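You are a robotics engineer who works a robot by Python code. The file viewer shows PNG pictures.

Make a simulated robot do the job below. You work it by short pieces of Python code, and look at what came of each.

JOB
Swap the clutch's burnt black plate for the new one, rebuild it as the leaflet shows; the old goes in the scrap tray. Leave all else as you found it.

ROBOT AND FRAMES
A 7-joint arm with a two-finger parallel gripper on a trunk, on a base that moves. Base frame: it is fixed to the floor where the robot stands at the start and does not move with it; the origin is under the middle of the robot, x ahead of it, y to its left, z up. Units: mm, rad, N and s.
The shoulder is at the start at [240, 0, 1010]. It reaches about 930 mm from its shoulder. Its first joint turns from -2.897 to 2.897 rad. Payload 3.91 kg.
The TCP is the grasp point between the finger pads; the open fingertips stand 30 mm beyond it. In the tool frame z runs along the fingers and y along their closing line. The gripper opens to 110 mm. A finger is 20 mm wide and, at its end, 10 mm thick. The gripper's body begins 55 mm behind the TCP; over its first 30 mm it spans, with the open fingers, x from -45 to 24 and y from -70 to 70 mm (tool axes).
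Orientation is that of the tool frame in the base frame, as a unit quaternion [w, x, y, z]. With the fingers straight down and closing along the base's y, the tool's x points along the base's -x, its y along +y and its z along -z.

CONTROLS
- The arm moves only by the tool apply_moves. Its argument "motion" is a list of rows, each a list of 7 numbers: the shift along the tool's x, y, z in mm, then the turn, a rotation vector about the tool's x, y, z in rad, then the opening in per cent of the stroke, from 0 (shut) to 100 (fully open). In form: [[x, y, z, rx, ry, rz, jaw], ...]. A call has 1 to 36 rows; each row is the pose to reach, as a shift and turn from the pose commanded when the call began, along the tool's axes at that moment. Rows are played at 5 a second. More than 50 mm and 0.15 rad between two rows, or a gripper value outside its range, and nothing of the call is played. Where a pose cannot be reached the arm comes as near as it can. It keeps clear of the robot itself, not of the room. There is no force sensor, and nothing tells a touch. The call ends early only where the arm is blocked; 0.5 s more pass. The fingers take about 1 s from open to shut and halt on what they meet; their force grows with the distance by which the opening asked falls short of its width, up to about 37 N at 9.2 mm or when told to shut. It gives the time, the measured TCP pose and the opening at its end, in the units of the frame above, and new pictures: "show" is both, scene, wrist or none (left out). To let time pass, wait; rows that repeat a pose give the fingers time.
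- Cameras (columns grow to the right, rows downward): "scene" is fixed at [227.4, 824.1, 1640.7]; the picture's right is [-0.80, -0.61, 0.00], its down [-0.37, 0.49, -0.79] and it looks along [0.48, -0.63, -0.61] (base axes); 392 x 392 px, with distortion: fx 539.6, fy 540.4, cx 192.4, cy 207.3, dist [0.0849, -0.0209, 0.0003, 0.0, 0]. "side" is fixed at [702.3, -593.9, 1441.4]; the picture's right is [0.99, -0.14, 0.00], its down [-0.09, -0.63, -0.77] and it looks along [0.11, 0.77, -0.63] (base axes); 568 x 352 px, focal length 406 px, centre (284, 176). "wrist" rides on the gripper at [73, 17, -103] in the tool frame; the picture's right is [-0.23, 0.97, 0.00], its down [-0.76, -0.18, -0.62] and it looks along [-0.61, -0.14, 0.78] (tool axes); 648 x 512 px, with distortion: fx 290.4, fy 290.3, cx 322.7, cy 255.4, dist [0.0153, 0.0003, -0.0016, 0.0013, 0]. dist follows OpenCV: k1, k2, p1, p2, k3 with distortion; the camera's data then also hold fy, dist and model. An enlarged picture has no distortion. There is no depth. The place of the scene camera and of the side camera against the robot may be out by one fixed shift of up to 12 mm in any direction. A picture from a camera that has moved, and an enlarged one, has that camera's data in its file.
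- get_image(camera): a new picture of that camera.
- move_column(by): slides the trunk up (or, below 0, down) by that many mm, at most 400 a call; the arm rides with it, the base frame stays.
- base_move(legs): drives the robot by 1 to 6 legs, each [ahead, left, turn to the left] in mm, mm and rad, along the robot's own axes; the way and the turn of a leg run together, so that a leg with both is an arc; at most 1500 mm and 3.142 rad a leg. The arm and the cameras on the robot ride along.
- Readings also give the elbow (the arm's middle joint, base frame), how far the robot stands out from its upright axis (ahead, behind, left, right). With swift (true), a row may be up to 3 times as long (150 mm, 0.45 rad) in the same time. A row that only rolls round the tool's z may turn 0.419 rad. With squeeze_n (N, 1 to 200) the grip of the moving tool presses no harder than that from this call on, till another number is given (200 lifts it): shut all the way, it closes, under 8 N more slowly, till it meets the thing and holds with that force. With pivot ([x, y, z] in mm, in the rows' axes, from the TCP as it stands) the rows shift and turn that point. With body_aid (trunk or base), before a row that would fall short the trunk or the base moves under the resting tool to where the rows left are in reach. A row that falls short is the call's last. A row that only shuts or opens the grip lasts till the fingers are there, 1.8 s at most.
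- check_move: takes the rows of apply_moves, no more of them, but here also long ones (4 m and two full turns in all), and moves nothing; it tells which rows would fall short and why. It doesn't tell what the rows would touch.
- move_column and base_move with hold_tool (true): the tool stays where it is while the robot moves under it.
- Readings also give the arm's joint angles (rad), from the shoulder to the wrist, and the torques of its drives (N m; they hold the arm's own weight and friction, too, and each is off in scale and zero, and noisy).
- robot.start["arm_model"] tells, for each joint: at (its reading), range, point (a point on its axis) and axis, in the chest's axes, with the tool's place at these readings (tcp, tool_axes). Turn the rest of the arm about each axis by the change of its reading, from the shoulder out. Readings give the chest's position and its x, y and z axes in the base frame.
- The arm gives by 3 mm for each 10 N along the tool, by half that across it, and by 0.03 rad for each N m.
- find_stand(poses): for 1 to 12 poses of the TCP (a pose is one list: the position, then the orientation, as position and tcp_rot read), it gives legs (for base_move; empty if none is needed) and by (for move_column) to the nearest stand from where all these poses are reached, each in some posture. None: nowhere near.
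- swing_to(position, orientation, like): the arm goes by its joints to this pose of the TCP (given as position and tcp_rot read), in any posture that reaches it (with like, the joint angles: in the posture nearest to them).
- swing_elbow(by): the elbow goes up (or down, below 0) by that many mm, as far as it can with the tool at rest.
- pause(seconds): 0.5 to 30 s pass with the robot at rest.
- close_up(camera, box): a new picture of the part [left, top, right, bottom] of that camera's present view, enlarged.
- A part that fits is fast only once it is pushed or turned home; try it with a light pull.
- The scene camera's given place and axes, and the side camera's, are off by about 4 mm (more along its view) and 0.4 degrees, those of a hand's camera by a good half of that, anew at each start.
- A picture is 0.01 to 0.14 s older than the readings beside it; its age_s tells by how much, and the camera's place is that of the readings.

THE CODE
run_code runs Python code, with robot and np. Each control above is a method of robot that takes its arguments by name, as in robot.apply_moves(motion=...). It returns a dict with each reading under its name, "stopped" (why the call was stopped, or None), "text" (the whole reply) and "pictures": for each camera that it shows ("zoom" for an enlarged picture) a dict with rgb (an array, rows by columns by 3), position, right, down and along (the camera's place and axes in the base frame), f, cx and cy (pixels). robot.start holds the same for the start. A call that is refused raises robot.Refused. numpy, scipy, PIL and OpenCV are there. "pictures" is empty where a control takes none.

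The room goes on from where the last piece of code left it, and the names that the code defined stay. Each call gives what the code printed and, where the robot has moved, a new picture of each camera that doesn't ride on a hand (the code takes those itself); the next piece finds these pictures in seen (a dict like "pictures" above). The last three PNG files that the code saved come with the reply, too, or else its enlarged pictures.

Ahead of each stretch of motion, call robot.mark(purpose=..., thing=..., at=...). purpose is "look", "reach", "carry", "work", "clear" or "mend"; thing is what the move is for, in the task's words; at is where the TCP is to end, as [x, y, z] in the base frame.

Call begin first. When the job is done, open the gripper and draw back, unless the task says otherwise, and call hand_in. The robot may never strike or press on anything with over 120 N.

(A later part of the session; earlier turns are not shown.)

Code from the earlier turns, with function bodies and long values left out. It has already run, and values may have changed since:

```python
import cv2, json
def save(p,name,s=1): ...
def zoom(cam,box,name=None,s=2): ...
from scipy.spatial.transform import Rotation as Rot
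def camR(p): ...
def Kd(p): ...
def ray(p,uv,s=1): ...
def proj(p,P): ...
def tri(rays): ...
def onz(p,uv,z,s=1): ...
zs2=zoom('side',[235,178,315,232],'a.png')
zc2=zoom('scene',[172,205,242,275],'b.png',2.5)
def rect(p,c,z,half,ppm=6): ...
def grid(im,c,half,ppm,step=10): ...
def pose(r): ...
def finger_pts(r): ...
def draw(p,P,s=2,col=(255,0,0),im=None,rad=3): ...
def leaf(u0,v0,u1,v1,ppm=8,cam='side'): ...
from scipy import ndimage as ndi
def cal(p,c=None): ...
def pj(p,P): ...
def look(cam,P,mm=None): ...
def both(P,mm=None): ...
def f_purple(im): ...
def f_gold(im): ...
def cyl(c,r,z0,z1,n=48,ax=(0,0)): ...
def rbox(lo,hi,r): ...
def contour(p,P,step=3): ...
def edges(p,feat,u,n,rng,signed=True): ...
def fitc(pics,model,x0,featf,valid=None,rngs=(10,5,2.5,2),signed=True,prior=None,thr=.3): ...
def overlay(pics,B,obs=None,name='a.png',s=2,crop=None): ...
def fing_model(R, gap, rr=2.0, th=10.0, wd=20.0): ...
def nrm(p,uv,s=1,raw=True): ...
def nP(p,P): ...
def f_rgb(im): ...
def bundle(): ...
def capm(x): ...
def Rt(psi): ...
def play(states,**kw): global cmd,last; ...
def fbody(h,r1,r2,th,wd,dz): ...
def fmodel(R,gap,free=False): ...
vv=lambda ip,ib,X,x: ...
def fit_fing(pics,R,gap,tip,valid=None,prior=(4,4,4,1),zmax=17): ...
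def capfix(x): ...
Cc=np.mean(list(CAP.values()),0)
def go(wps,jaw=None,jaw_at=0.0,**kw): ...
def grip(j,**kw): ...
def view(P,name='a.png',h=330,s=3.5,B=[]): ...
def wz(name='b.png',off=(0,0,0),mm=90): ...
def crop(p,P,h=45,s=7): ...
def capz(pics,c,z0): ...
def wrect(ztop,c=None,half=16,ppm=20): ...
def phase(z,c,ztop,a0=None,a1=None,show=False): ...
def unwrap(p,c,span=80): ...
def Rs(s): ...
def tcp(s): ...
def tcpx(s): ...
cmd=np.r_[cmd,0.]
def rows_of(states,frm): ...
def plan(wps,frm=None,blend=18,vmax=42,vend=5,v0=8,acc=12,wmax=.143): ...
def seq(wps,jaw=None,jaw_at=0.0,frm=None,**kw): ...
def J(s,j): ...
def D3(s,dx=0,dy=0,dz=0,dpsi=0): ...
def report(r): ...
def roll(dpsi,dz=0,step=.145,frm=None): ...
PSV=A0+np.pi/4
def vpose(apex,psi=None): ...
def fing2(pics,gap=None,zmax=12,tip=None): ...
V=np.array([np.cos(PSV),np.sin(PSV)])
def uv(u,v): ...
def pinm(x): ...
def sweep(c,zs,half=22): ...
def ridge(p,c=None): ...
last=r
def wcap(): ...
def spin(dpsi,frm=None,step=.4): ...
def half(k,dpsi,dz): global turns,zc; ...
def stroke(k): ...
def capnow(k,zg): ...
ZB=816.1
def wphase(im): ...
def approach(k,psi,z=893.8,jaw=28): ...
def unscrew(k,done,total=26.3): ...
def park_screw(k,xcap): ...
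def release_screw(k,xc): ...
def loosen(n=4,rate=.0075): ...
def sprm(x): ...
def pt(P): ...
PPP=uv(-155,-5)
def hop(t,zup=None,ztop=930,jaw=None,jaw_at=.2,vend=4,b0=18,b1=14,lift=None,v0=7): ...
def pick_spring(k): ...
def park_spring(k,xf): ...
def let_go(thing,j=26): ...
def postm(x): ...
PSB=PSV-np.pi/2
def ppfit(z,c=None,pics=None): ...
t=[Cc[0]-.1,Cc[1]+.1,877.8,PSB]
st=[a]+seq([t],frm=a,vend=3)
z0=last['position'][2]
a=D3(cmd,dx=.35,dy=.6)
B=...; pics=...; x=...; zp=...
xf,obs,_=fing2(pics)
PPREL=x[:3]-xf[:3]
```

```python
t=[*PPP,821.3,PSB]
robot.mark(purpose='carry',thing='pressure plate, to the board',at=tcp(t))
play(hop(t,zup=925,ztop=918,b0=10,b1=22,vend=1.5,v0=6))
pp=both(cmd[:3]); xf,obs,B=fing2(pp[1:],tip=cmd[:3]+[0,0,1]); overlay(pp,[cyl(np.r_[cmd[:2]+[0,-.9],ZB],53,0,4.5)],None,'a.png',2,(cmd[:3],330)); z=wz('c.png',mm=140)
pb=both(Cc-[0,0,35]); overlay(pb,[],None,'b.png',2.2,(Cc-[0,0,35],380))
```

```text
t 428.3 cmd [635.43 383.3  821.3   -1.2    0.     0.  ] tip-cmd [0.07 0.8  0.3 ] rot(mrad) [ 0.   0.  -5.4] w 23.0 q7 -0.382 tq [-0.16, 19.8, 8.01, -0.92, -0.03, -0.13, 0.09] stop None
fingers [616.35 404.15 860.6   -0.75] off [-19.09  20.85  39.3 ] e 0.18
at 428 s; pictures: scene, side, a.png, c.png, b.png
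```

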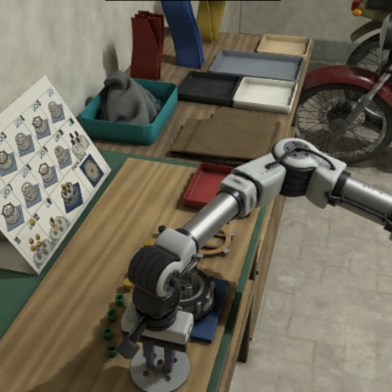

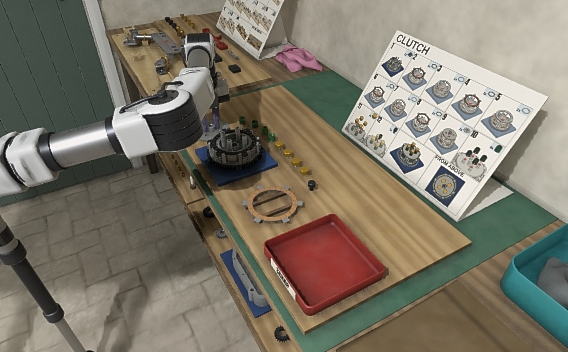

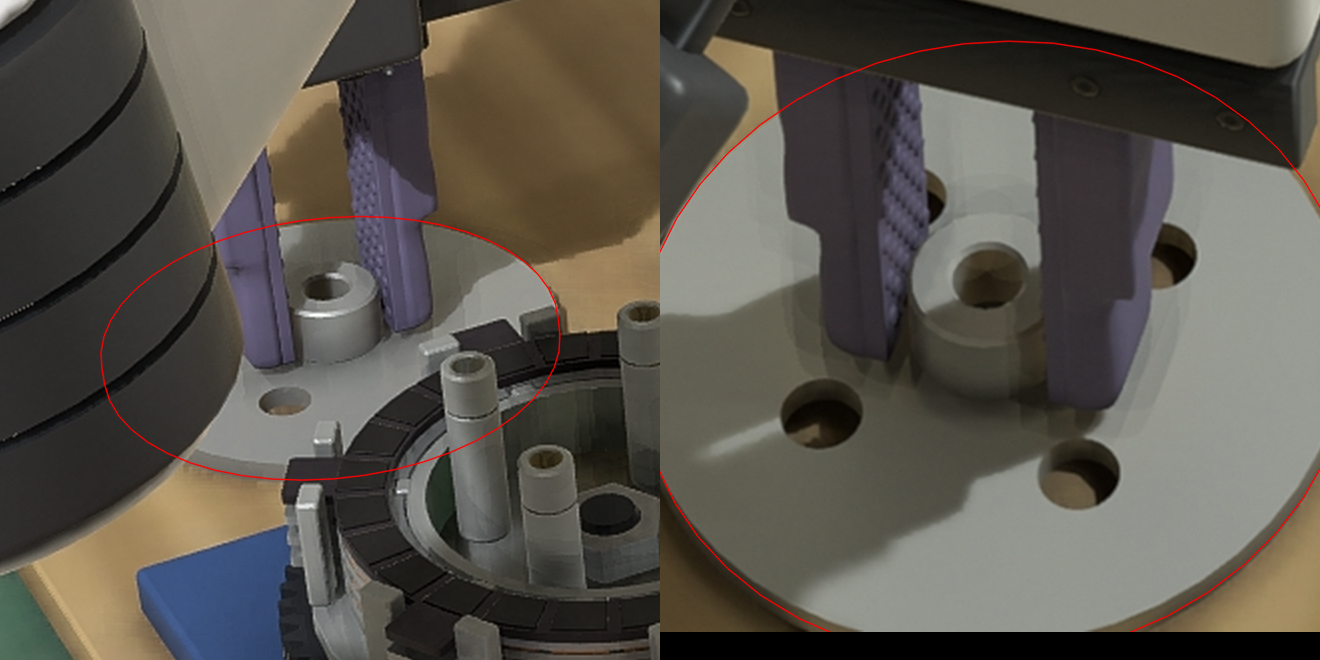

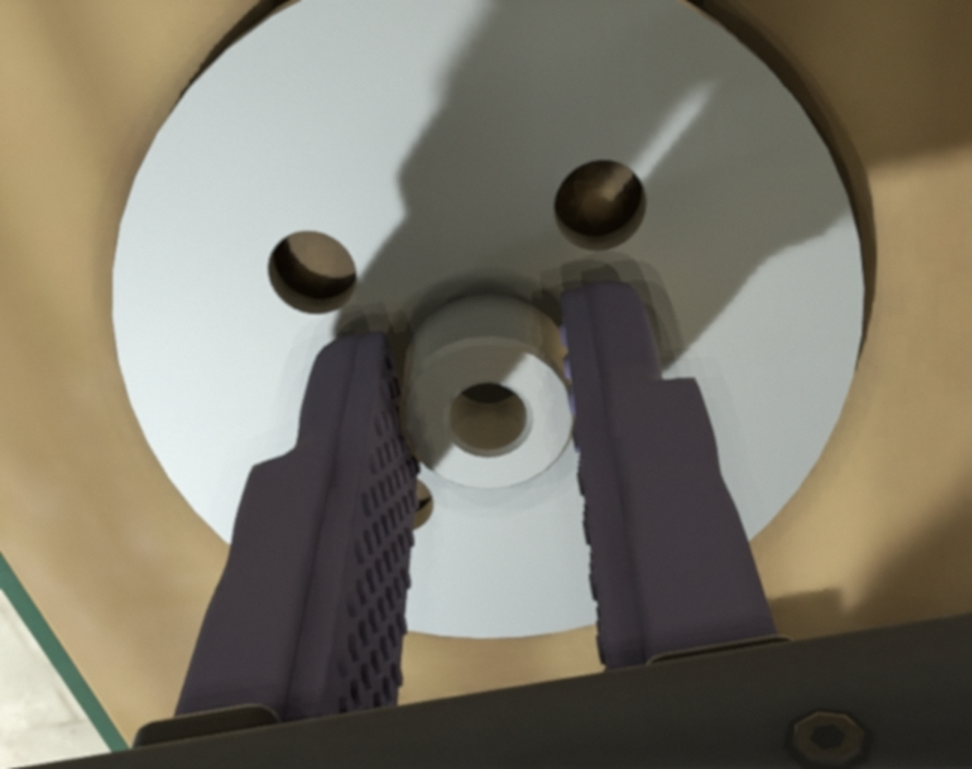

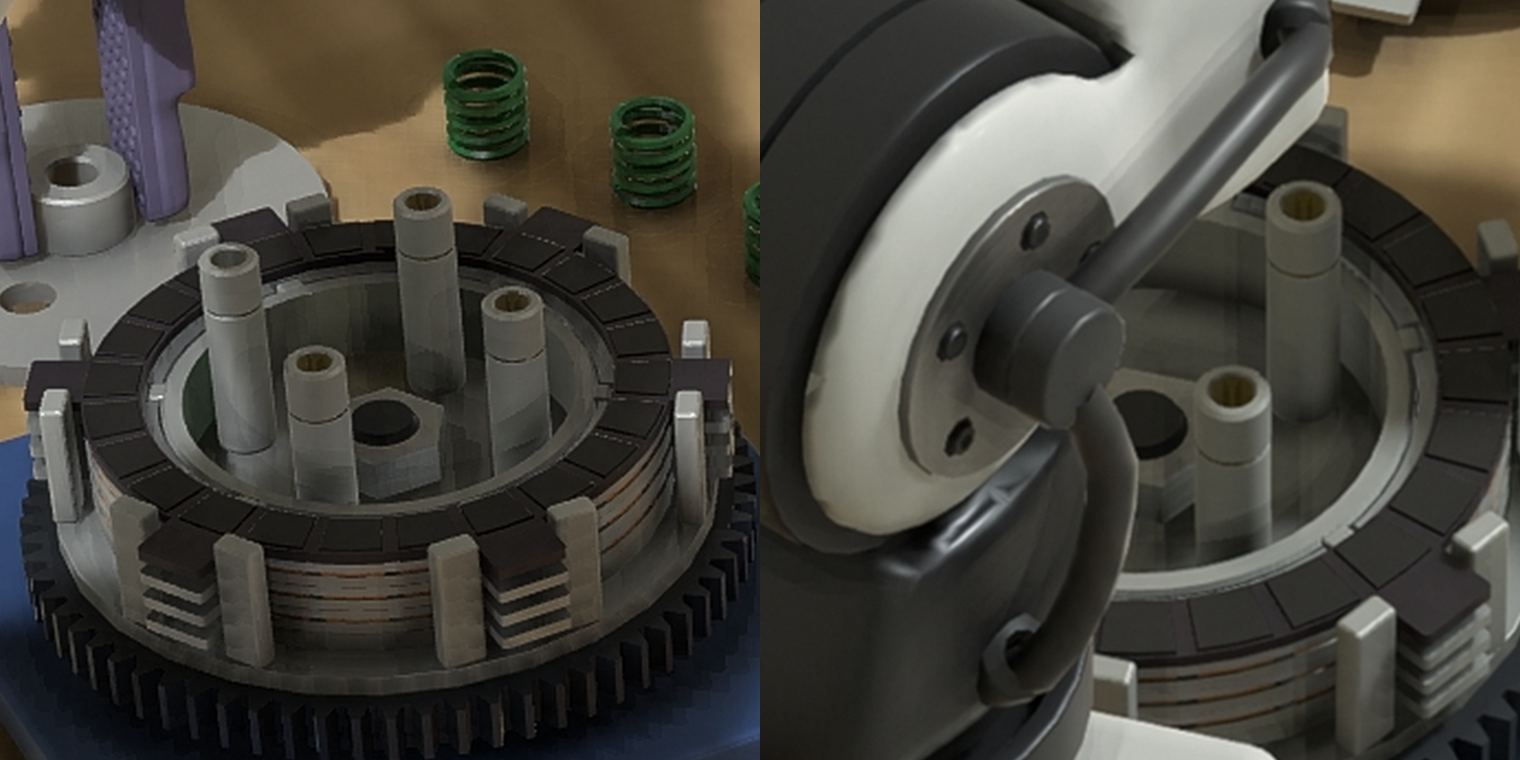

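```python
xf,obs,B=fing2(pp,tip=cmd[:3]+[0,0,1]); PPPARK=cmd.copy()
if xf[2]>823.4 and xf[2]<826: play([D3(cmd,dz=822.4-xf[2])])
let_go('pressure plate',31)
PIN0=Cc[:2]-48.9*V
t=[*PIN0,869.6,PSB]
robot.mark(purpose='reach',thing='burnt black plate, by its rim',at=tcp(t))
play(hop(t,ztop=915,b0=30,b1=14,jaw=21,jaw_at=.3,vend=2))
pb=both(np.r_[Cc[:2]-15*V,872]); xf,obs,B=fing2(pb)
def ring(c,r,z0,z1): return cyl(np.r_[c[:2],0],r,z0,z1,n=96)
overlay(pb,B+[ring(Cc,55.2,869.3,872.3),ring(Cc,44,872.2,872.3)],None,'a.png',2.2,(np.r_[Cc[:2]-10*V,872],380))
z=wz('b.png',off=(8,3,0),mm=80)
```

```text
fingers [635.57 383.62 821.27   1.05] off [ 0.14  0.32 -0.03] e 0.31
t 429.0 cmd [635.43 383.3  821.3   -1.2   31.     0.  ] tip-cmd [0.15 0.92 0.3 ] rot(mrad) [ 0.5 -2.8 -5.4] w 31.0 q7 -0.382 tq [-0.22, 19.14, 7.38, -0.9, 0.02, 0.0, 0.06] stop None
t 431.9 cmd [651.4  222.99 869.6   -1.2   21.     0.  ] tip-cmd [-0.7   0.51 -1.1 ] rot(mrad) [ 0.   0.  -5.4] w 21.5 q7 -0.504 tq [0.03, 16.75, 7.59, -1.31, 0.07, -0.1, 0.1] stop None
fingers [651.43 223.2  869.86   0.19] off [0.03 0.2  0.26] e 0.24
at 432 s; pictures: scene, side, a.png, b.png
```

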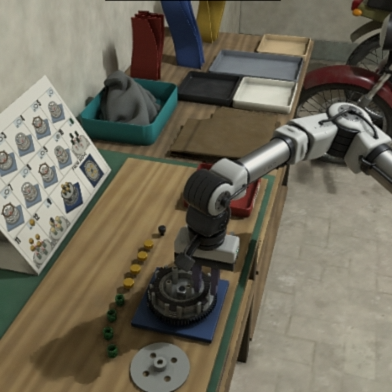

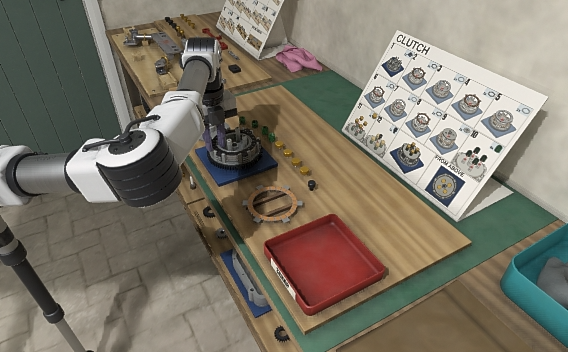

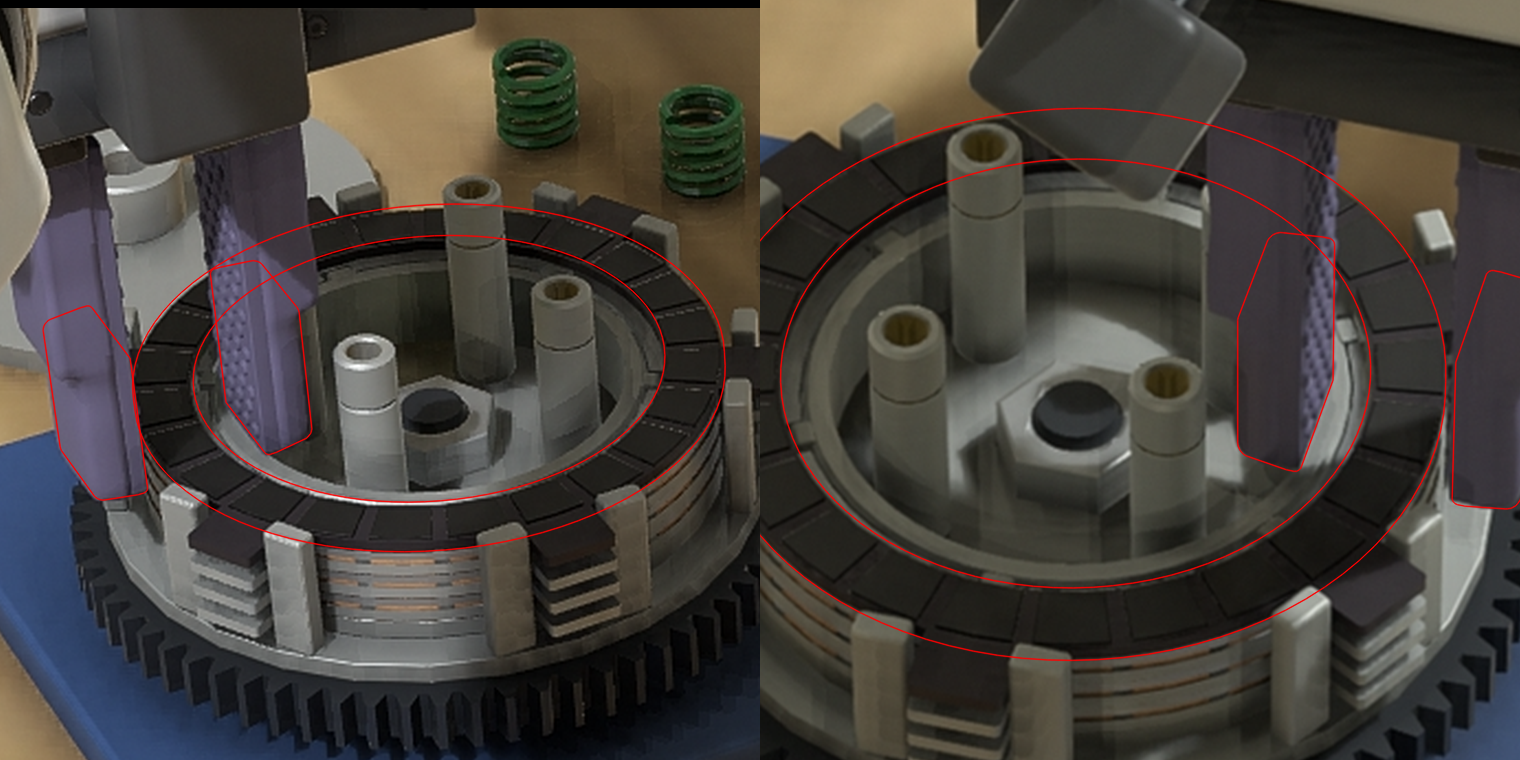

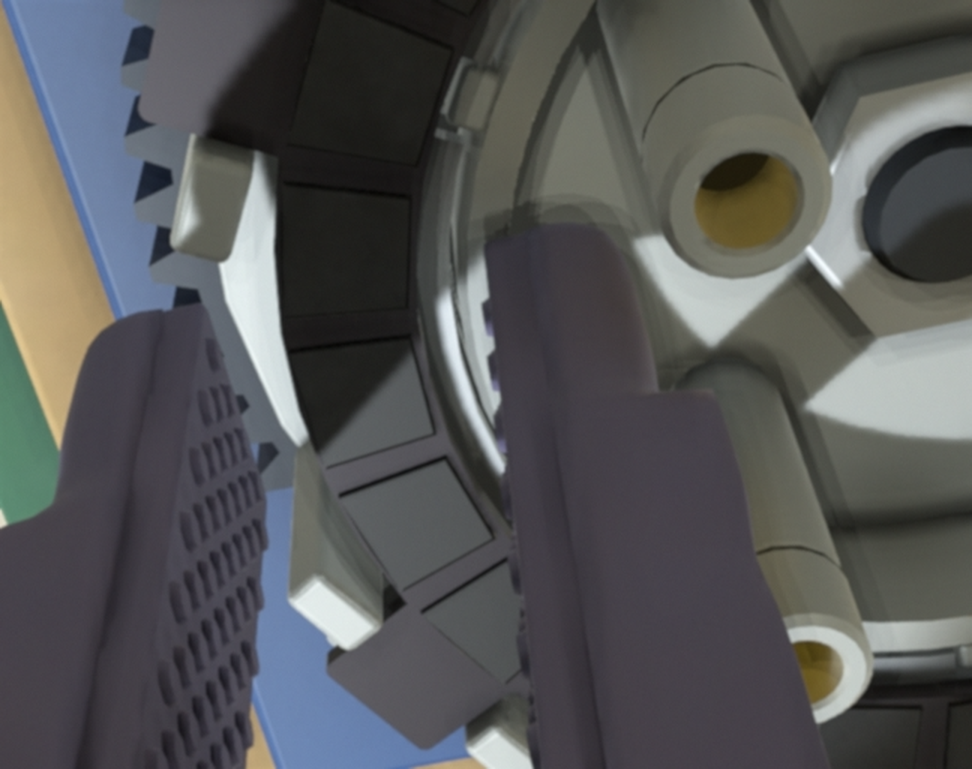

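```python
pclutch=both(np.r_[Cc[:2],872],160)
robot.mark(purpose='reach',thing='burnt black plate',at=tcp(cmd))
play([J(cmd,0)]); zb0=look('wrist',cmd[:3]+[8,3,0],80); print(last['gripper_width'])
assert 8<last['gripper_width']<14
robot.mark(purpose='carry',thing='burnt black plate, out of the basket',at=tcp(D3(cmd,dz=8)))
play([D3(cmd,dz=d) for d in(1.5,3.5,6,8)])
pb=both(np.r_[Cc[:2],876],160); xf,obs,B=fing2(pb)
overlay(pb,[],None,'a.png',2.0,(np.r_[Cc[:2],874],380))
z=wz('b.png',off=(8,3,0),mm=80)
```

```text
t 432.6 cmd [651.4  222.99 869.6   -1.2    0.     0.  ] tip-cmd [-0.8   0.41 -1.1 ] rot(mrad) [ 0.   0.  -5.4] w 11.3 q7 -0.503 tq [-0.35, 16.77, 7.33, -1.5, 0.01, -0.09, -0.06] stop None
11.3
t 433.7 cmd [651.4  222.99 877.6   -1.2    0.     0.  ] tip-cmd [-0.55 -0.03 -1.1 ] rot(mrad) [-1.1 -1.7 -2.6] w 11.2 q7 -0.508 tq [-0.14, 16.71, 7.54, -1.5, 0.09, 0.06, 0.04] stop None
fingers [650.64 223.23 877.66   0.43] off [-0.76  0.23  0.06] e 0.25
at 434 s; pictures: scene, side, a.png, b.png
```

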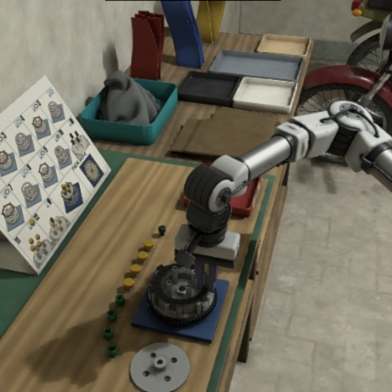

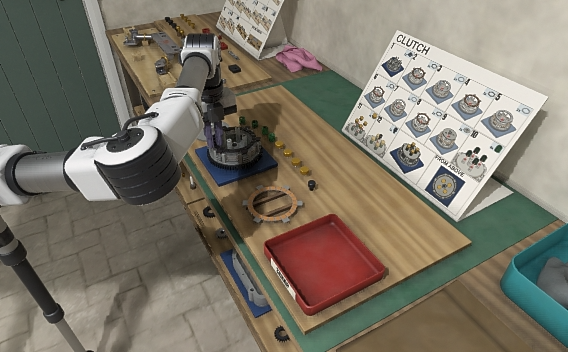

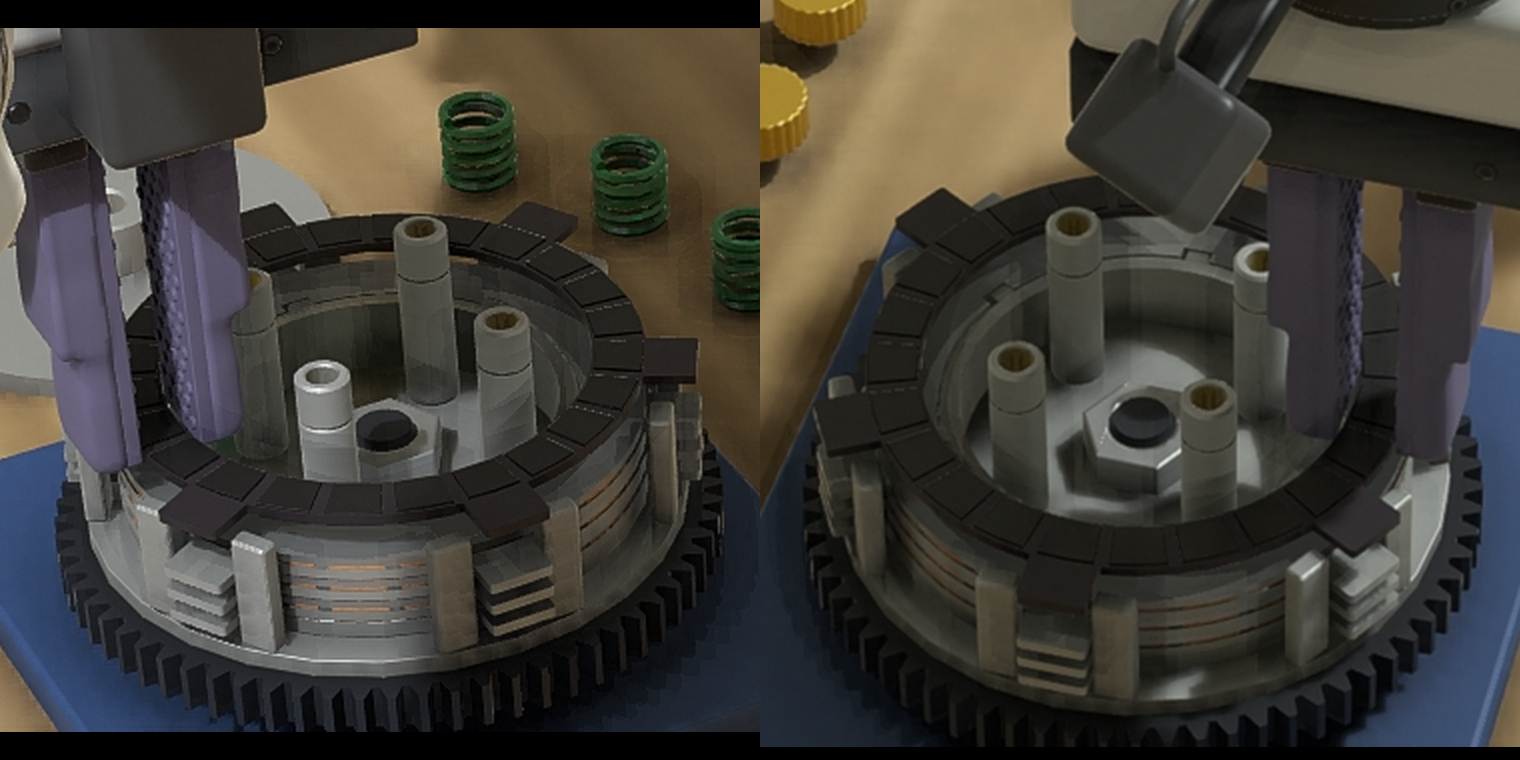

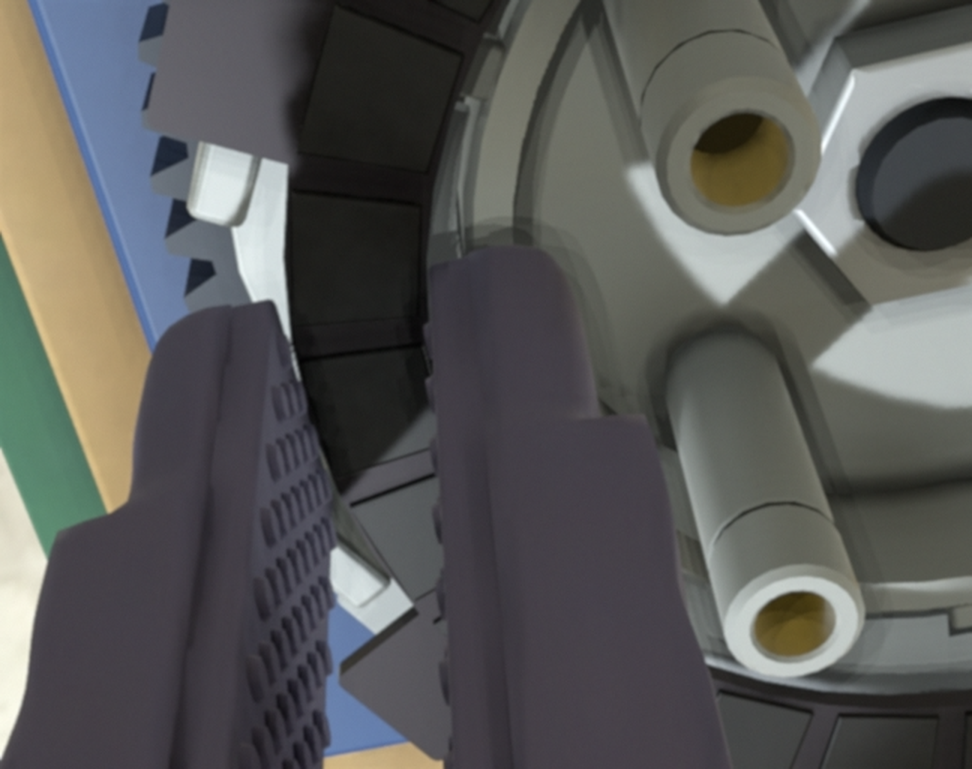

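```python
TC=np.array([838.,-112.]); pt_=[look('side',np.r_[TC,825],260),look('scene',np.r_[TC,825],260)]
ims=[grid(rect(p,TC,840,130,2.5),TC,130,2.5,20) for p in pt_]
save(np.hstack(ims),'a.png')
print(robot.check_move(motion=rows_of([np.array([*(TC-48.9*V),930,PSB,0,0]),np.array([*(TC-48.9*V),818,PSB,0,0])],cmd))['text'])
p=look('side',np.r_[TC,825],260); save(p,'b.png',2)
```

```text
every row is in reach
at 434 s; pictures: scene, side, a.png, b.png
```

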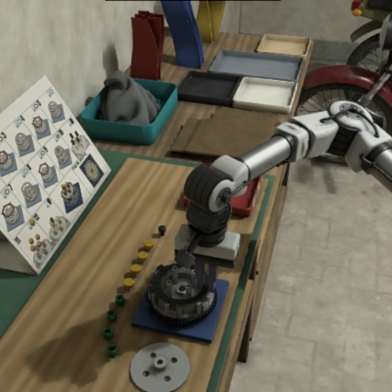

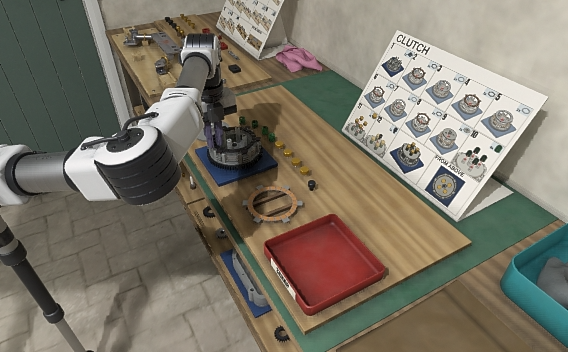

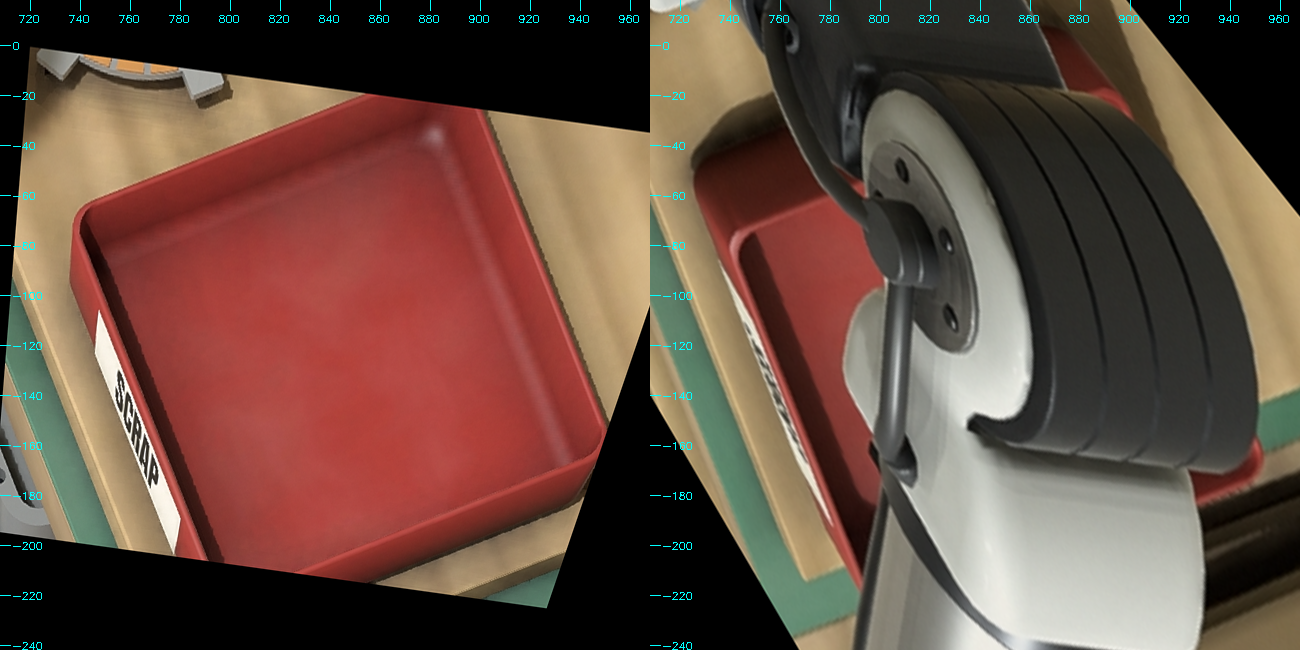

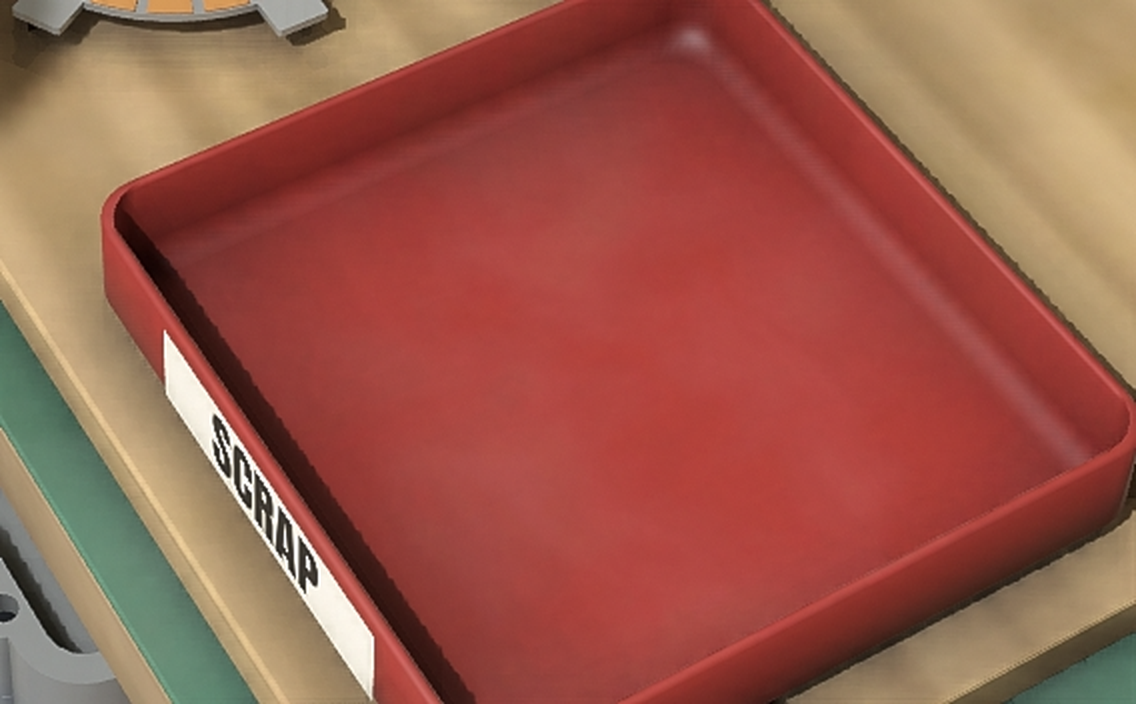

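```python
TC=np.array([843.,-118.5]); t=[*(TC+3*V-48.9*V),818.8,PSB]
robot.mark(purpose='carry',thing='burnt black plate, to the scrap tray',at=tcp(t))
play(hop(t,zup=918,ztop=900,b0=14,b1=35,vend=2,v0=6))
pp=both(np.r_[TC,822],230); xf,obs,B=fing2(both(cmd[:3]))
overlay(pp,[],None,'a.png',1.6); z=wz('b.png',off=(8,3,0),mm=120)
```

```text
t 437.4 cmd [ 800.29 -135.32  818.8    -1.2     0.      0.  ] tip-cmd [-1.39 -0.18  0.3 ] rot(mrad) [ 0.   0.  -5.4] w 11.2 q7 -1.435 tq [0.23, 19.38, 7.24, 0.36, 0.01, -0.07, 0.02] stop None
fingers [ 798.74 -134.58  820.4     0.26] off [-1.55  0.74  1.6 ] e 0.27
at 437 s; pictures: scene, side, a.png, b.png
```

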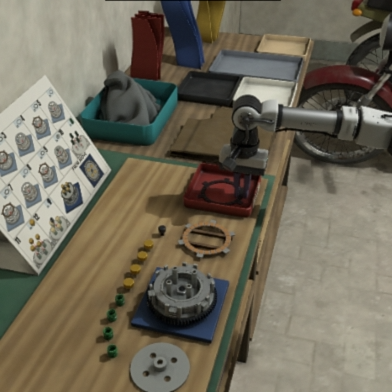

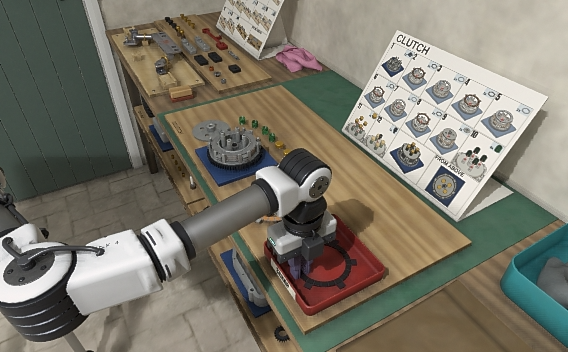

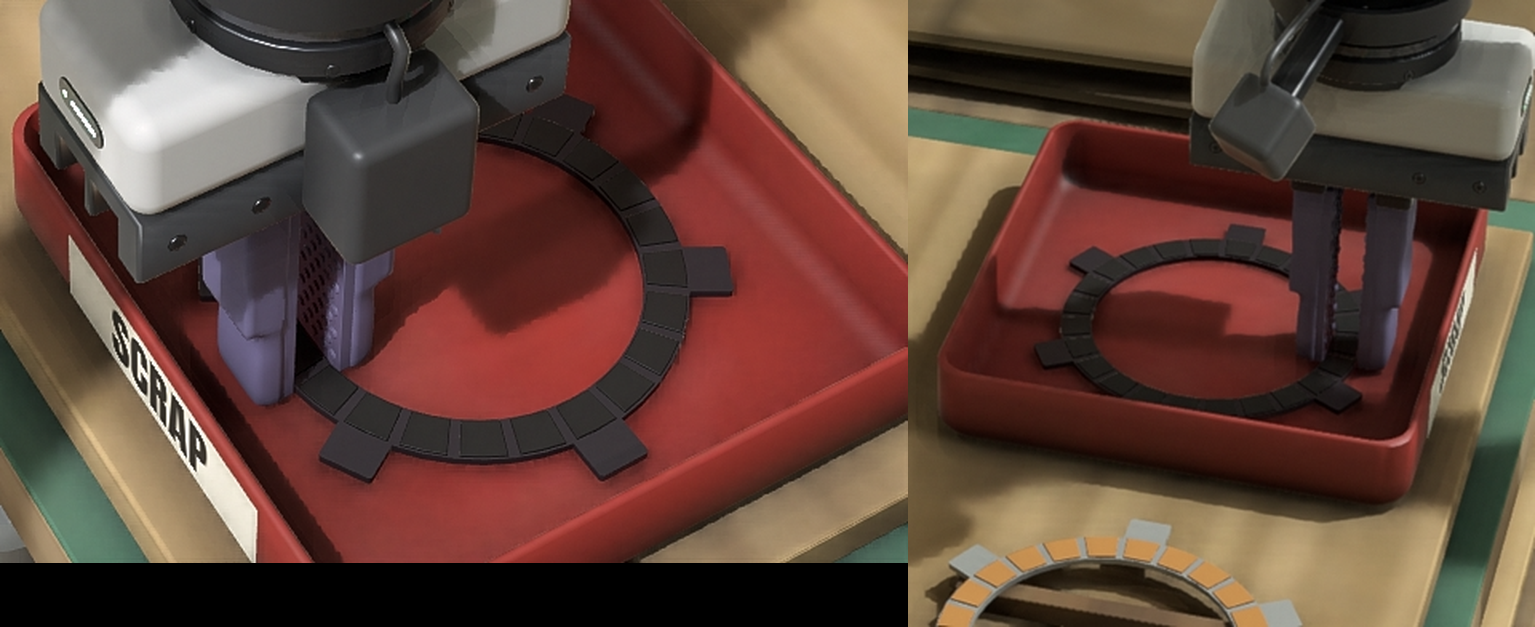

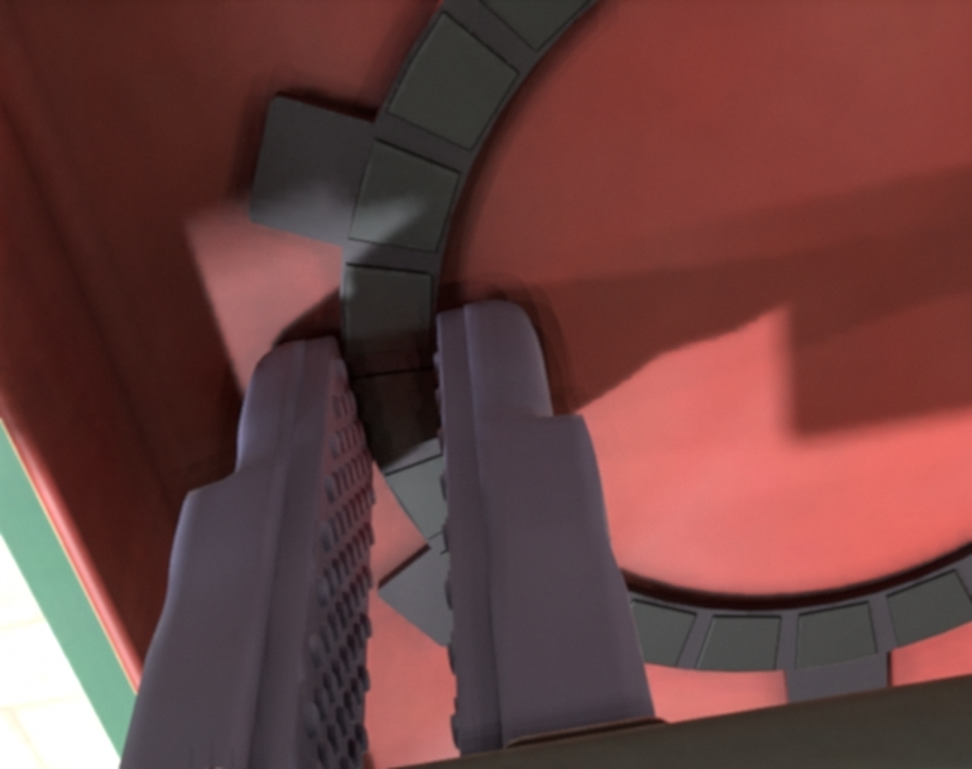

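```python
let_go('burnt black plate',18)
pk=both(np.r_[Cc[:2],872],165); pkeep=pk
overlay(pk,[],None,'a.png',2.0,(np.r_[Cc[:2],868],380))
ims=[]
for p in pk:
    im=rect(p,Cc[:2],876.6,75,5)
    for k in range(6):
        a=PSV+np.pi/6+k*np.pi/3; e1=np.array([np.cos(a),np.sin(a)]); e2=np.array([-e1[1],e1[0]])
        for s in(-1,1):
            P=[Cc[:2]+e1*r+e2*s*7.5 for r in(50,72)]
            cv2.line(im,*[(int(((q[0]-Cc[0]+75)*5-.5)*16),int(((Cc[1]+75-q[1])*5-.5)*16)) for q in P],(255,0,0),1,cv2.LINE_AA,4)
    ims.append(im)
save(np.hstack(ims),'b.png')
```

```text
t 438.2 cmd [ 800.29 -135.32  818.8    -1.2    18.      0.  ] tip-cmd [-2.09 -0.08 -0.5 ] rot(mrad) [ 0.   0.  -5.4] w 17.6 q7 -1.435 tq [-0.33, 20.23, 7.67, -0.25, 0.05, 0.0, 0.04] stop None
at 438 s; pictures: scene, side, a.png, b.png
```

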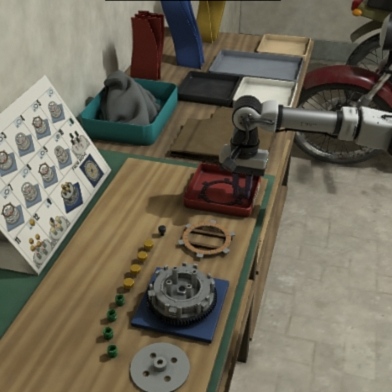

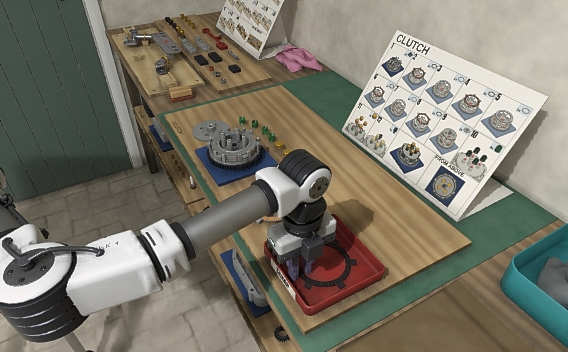

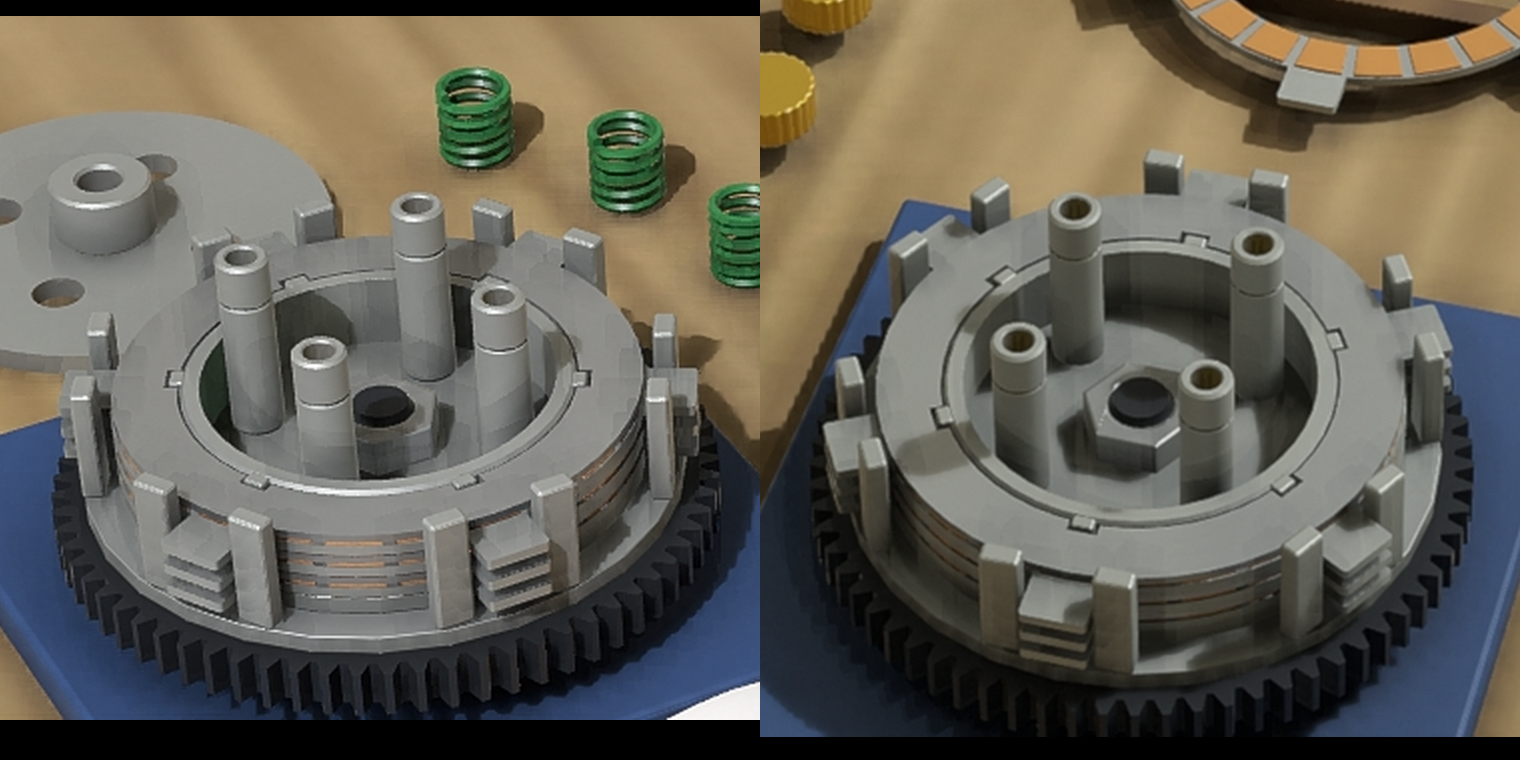

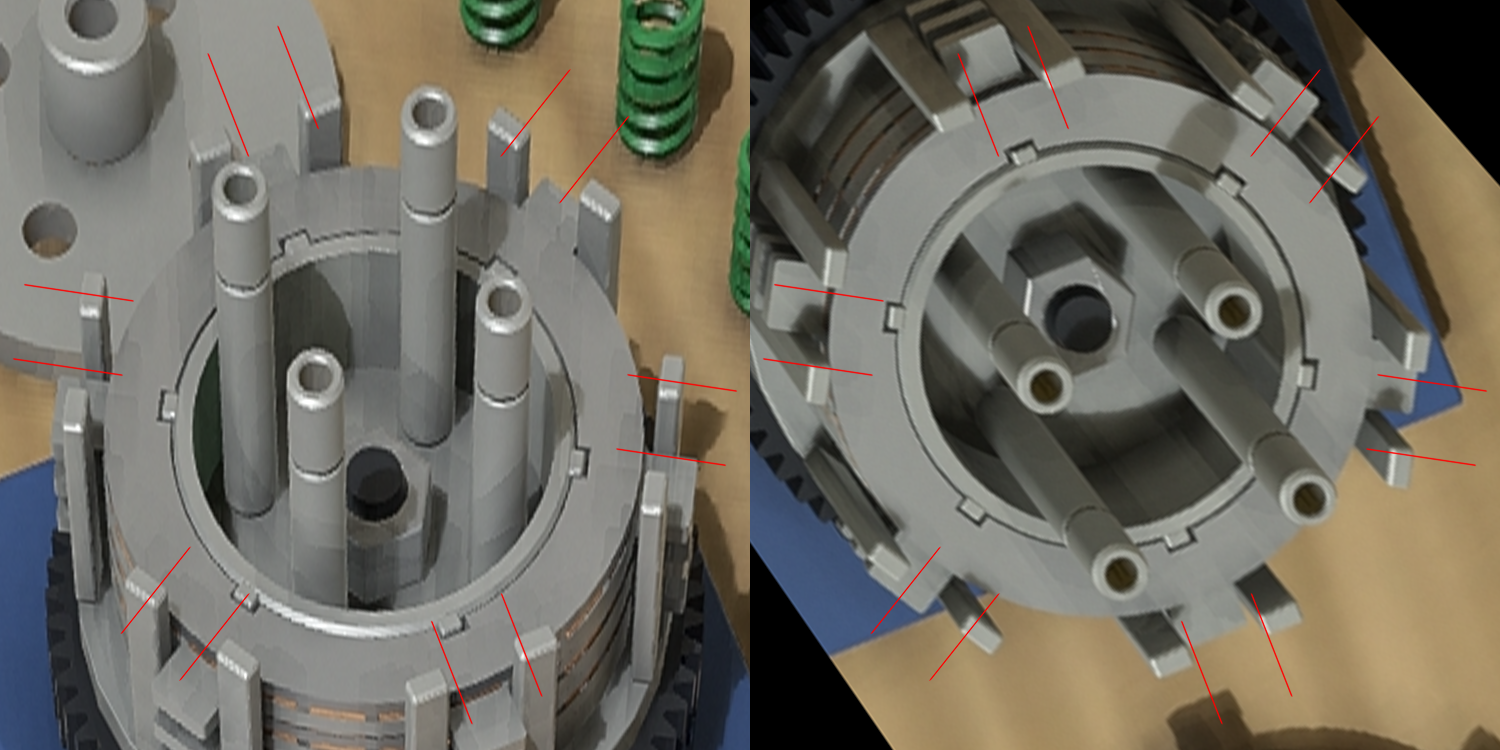

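```python
def box(lo,hi): return np.array([[x,y,z] for x in(lo[0],hi[0]) for y in(lo[1],hi[1]) for z in(lo[2],hi[2])],float)
def basket(x):
    out=[]
    for k in range(6):
        R=Rot.from_rotvec([0,0,x[3]*.01+PSV+np.pi/6+k*np.pi/3])
        for s in(-1,1): out.append(R.apply(box([x[6],x[4],-16],[x[7],x[5],0])*[1,s,1])+x[:3])
    return out
xb,obs,e=fitc(pk,basket,[*Cc[:2],873.9,0,7.6,15.5,57,61],f_rgb,lambda ip,ib,X,x:X[:,2]>x[2]-9,rngs=(4,3,2,1.5,1.5),signed=False,thr=.25); print('basket',xb,e)
overlay(pk,basket(xb),None,'a.png',2.0,(np.r_[Cc[:2],868],380))
def plate(x):
    "x,y,z of the top face, yaw, tilts (0.01 rad)"
    R=Rot.from_rotvec([x[4]*.01,x[5]*.01,0])*Rot.from_rotvec([0,0,x[3]*.01+PSV+np.pi/6]); out=[]
    for k in range(6): out.append((R*Rot.from_rotvec([0,0,k*np.pi/3])).apply(box([54,-TW,-2.6],[TR_,TW,-.3]))+x[:3])
    out.append(R.apply(cyl(np.zeros(3),55,-2.7,-.2,n=96))+x[:3]); return out
TW=7.;TR_=66.
def plate_valid(pics):
    msk=[ndi.binary_dilation(ndi.gaussian_filter(f_purple(p['rgb']),1)>.06,iterations=3) for p in pics]
    def v(ip,ib,X,x):
        u=np.round(pj(pics[ip],X)).astype(int); H,W=msk[ip].shape; ok=~msk[ip][np.clip(u[:,1],0,H-1),np.clip(u[:,0],0,W-1)]
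        d=X[:,:2]-x[:2]; r=np.hypot(*d.T)
        if ib<6: return ok&(r>58)
        a=(np.arctan2(d[:,1],d[:,0])-(x[3]*.01+PSV+np.pi/6))%(np.pi/3)
        return ok&(a>.22)&(a<np.pi/3-.22)
    return v
def platefit(x0,pics=None,rngs=(5,3,2,1.5),prior=None):
    pics=both(np.array(x0[:3]),165) if pics is None else pics
    x,obs,e=fitc(pics,plate,x0,f_rgb,plate_valid(pics),rngs=rngs,signed=False,thr=.25,prior=prior); print('ring',x,'e %.2f'%e); return x,pics,obs
old=[cal(dict(zs2,cam='side',cx=zs2['cx']-.5,cy=zs2['cy']-.5)),cal(dict(zc2,cam='scene',cx=zc2['cx']-.5,cy=zc2['cy']-.5))]
xn,pics,obs=platefit([769.5,55.5,827,-2,0,0],old)
overlay(pics,plate(xn),obs,'b.png',2.0,(xn[:3],380))
```

```text
basket [696.62 240.91 874.43   0.41   7.95  15.56  56.6   61.05] 0.25906354059342773
ring [769.4   55.66 827.54  -0.29  -0.16  -0.12] e 0.26
at 438 s; pictures: a.png, b.png
```

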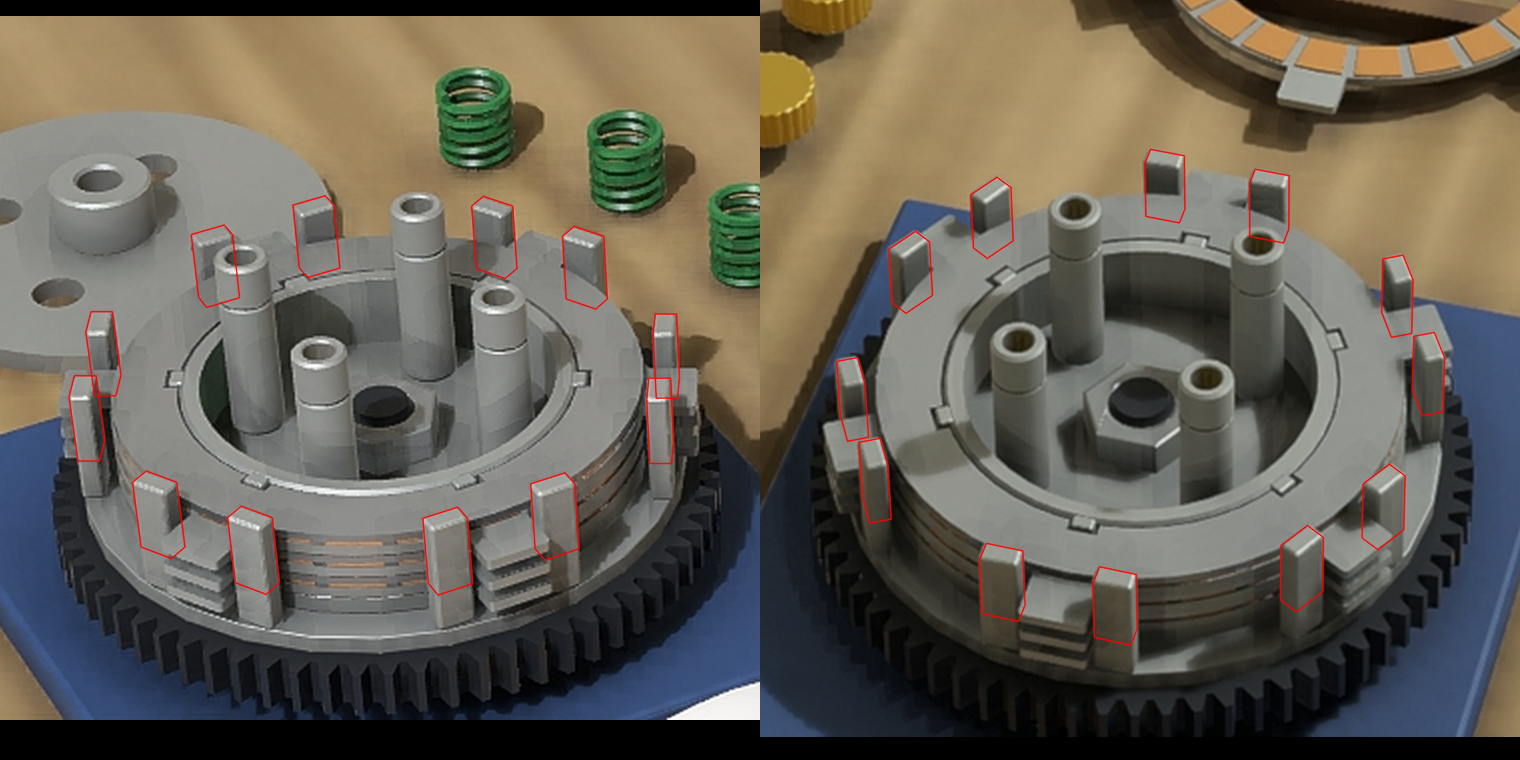

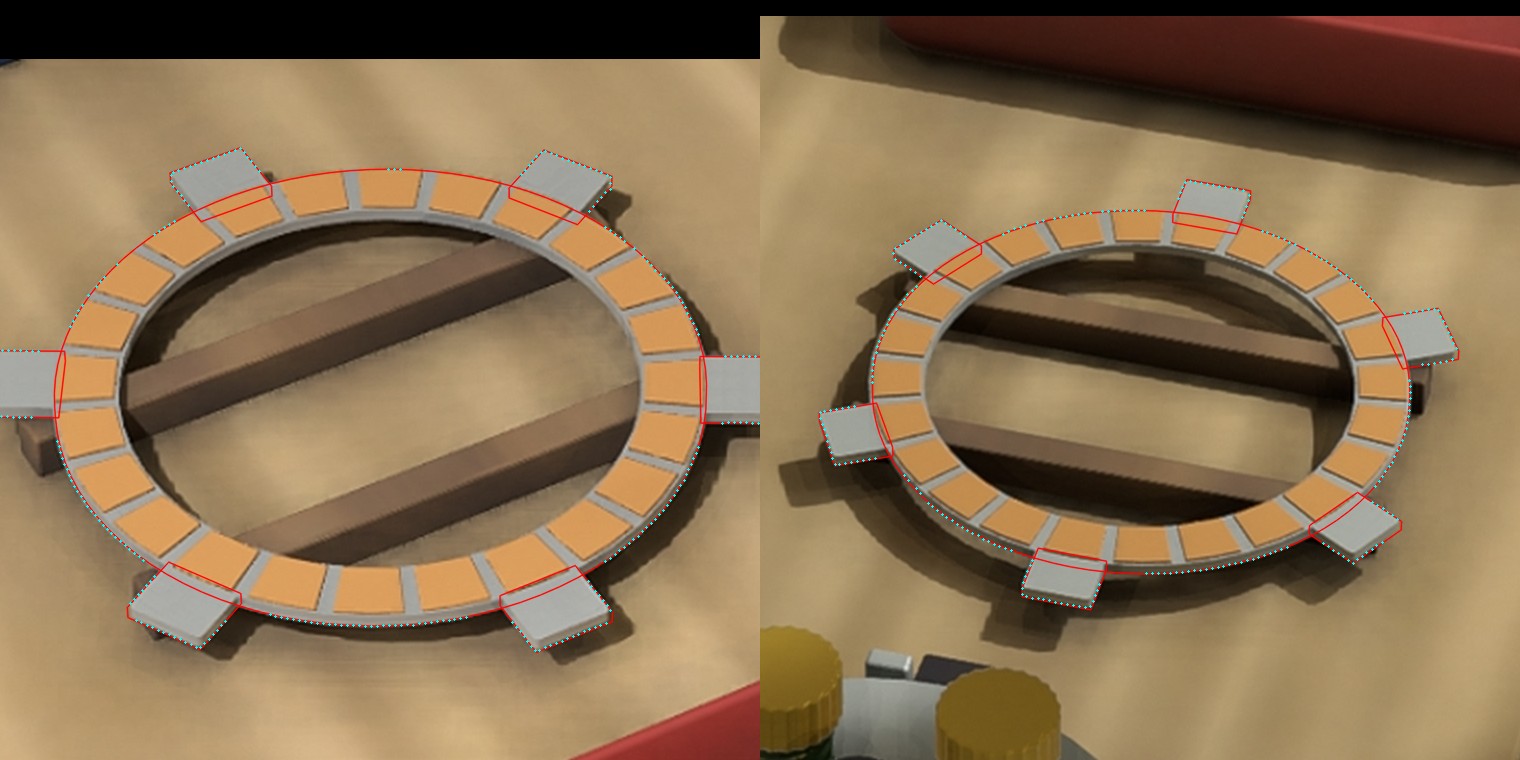

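```python
an=PSV+xn[3]*.01; Vn=np.array([np.cos(an),np.sin(an)])
t=[*(xn[:2]-48.9*Vn+[.6,-.3]),823.4,PSB+xn[3]*.01+.004]
robot.mark(purpose='reach',thing='new clutch plate, by its rim',at=tcp(t))
play(hop(t,zup=875,ztop=870,b0=14,b1=20,jaw=23,jaw_at=.35,vend=2))
pics=both(cmd[:3]); xf,obs,B=fing2(pics); print('wanted',xn[:2]-48.9*Vn,824.6)
overlay(pics,B,None,'a.png',2.5,(cmd[:3],300)); z=wz('b.png',off=(8,3,0),mm=80)
```

```text
t 440.9 cmd [724.45  37.56 823.4   -1.19  23.     0.  ] tip-cmd [ 0.44 -0.15 -0.3 ] rot(mrad) [ 0.5 -2.8 -6.6] w 23.0 q7 -0.937 tq [-0.47, 16.8, 7.41, -0.21, -0.04, -0.06, 0.05] stop None
fingers [724.61  38.6  824.65   0.46] off [0.16 1.04 1.25] e 0.21
wanted [723.85  37.86] 824.6
at 441 s; pictures: scene, side, a.png, b.png
```

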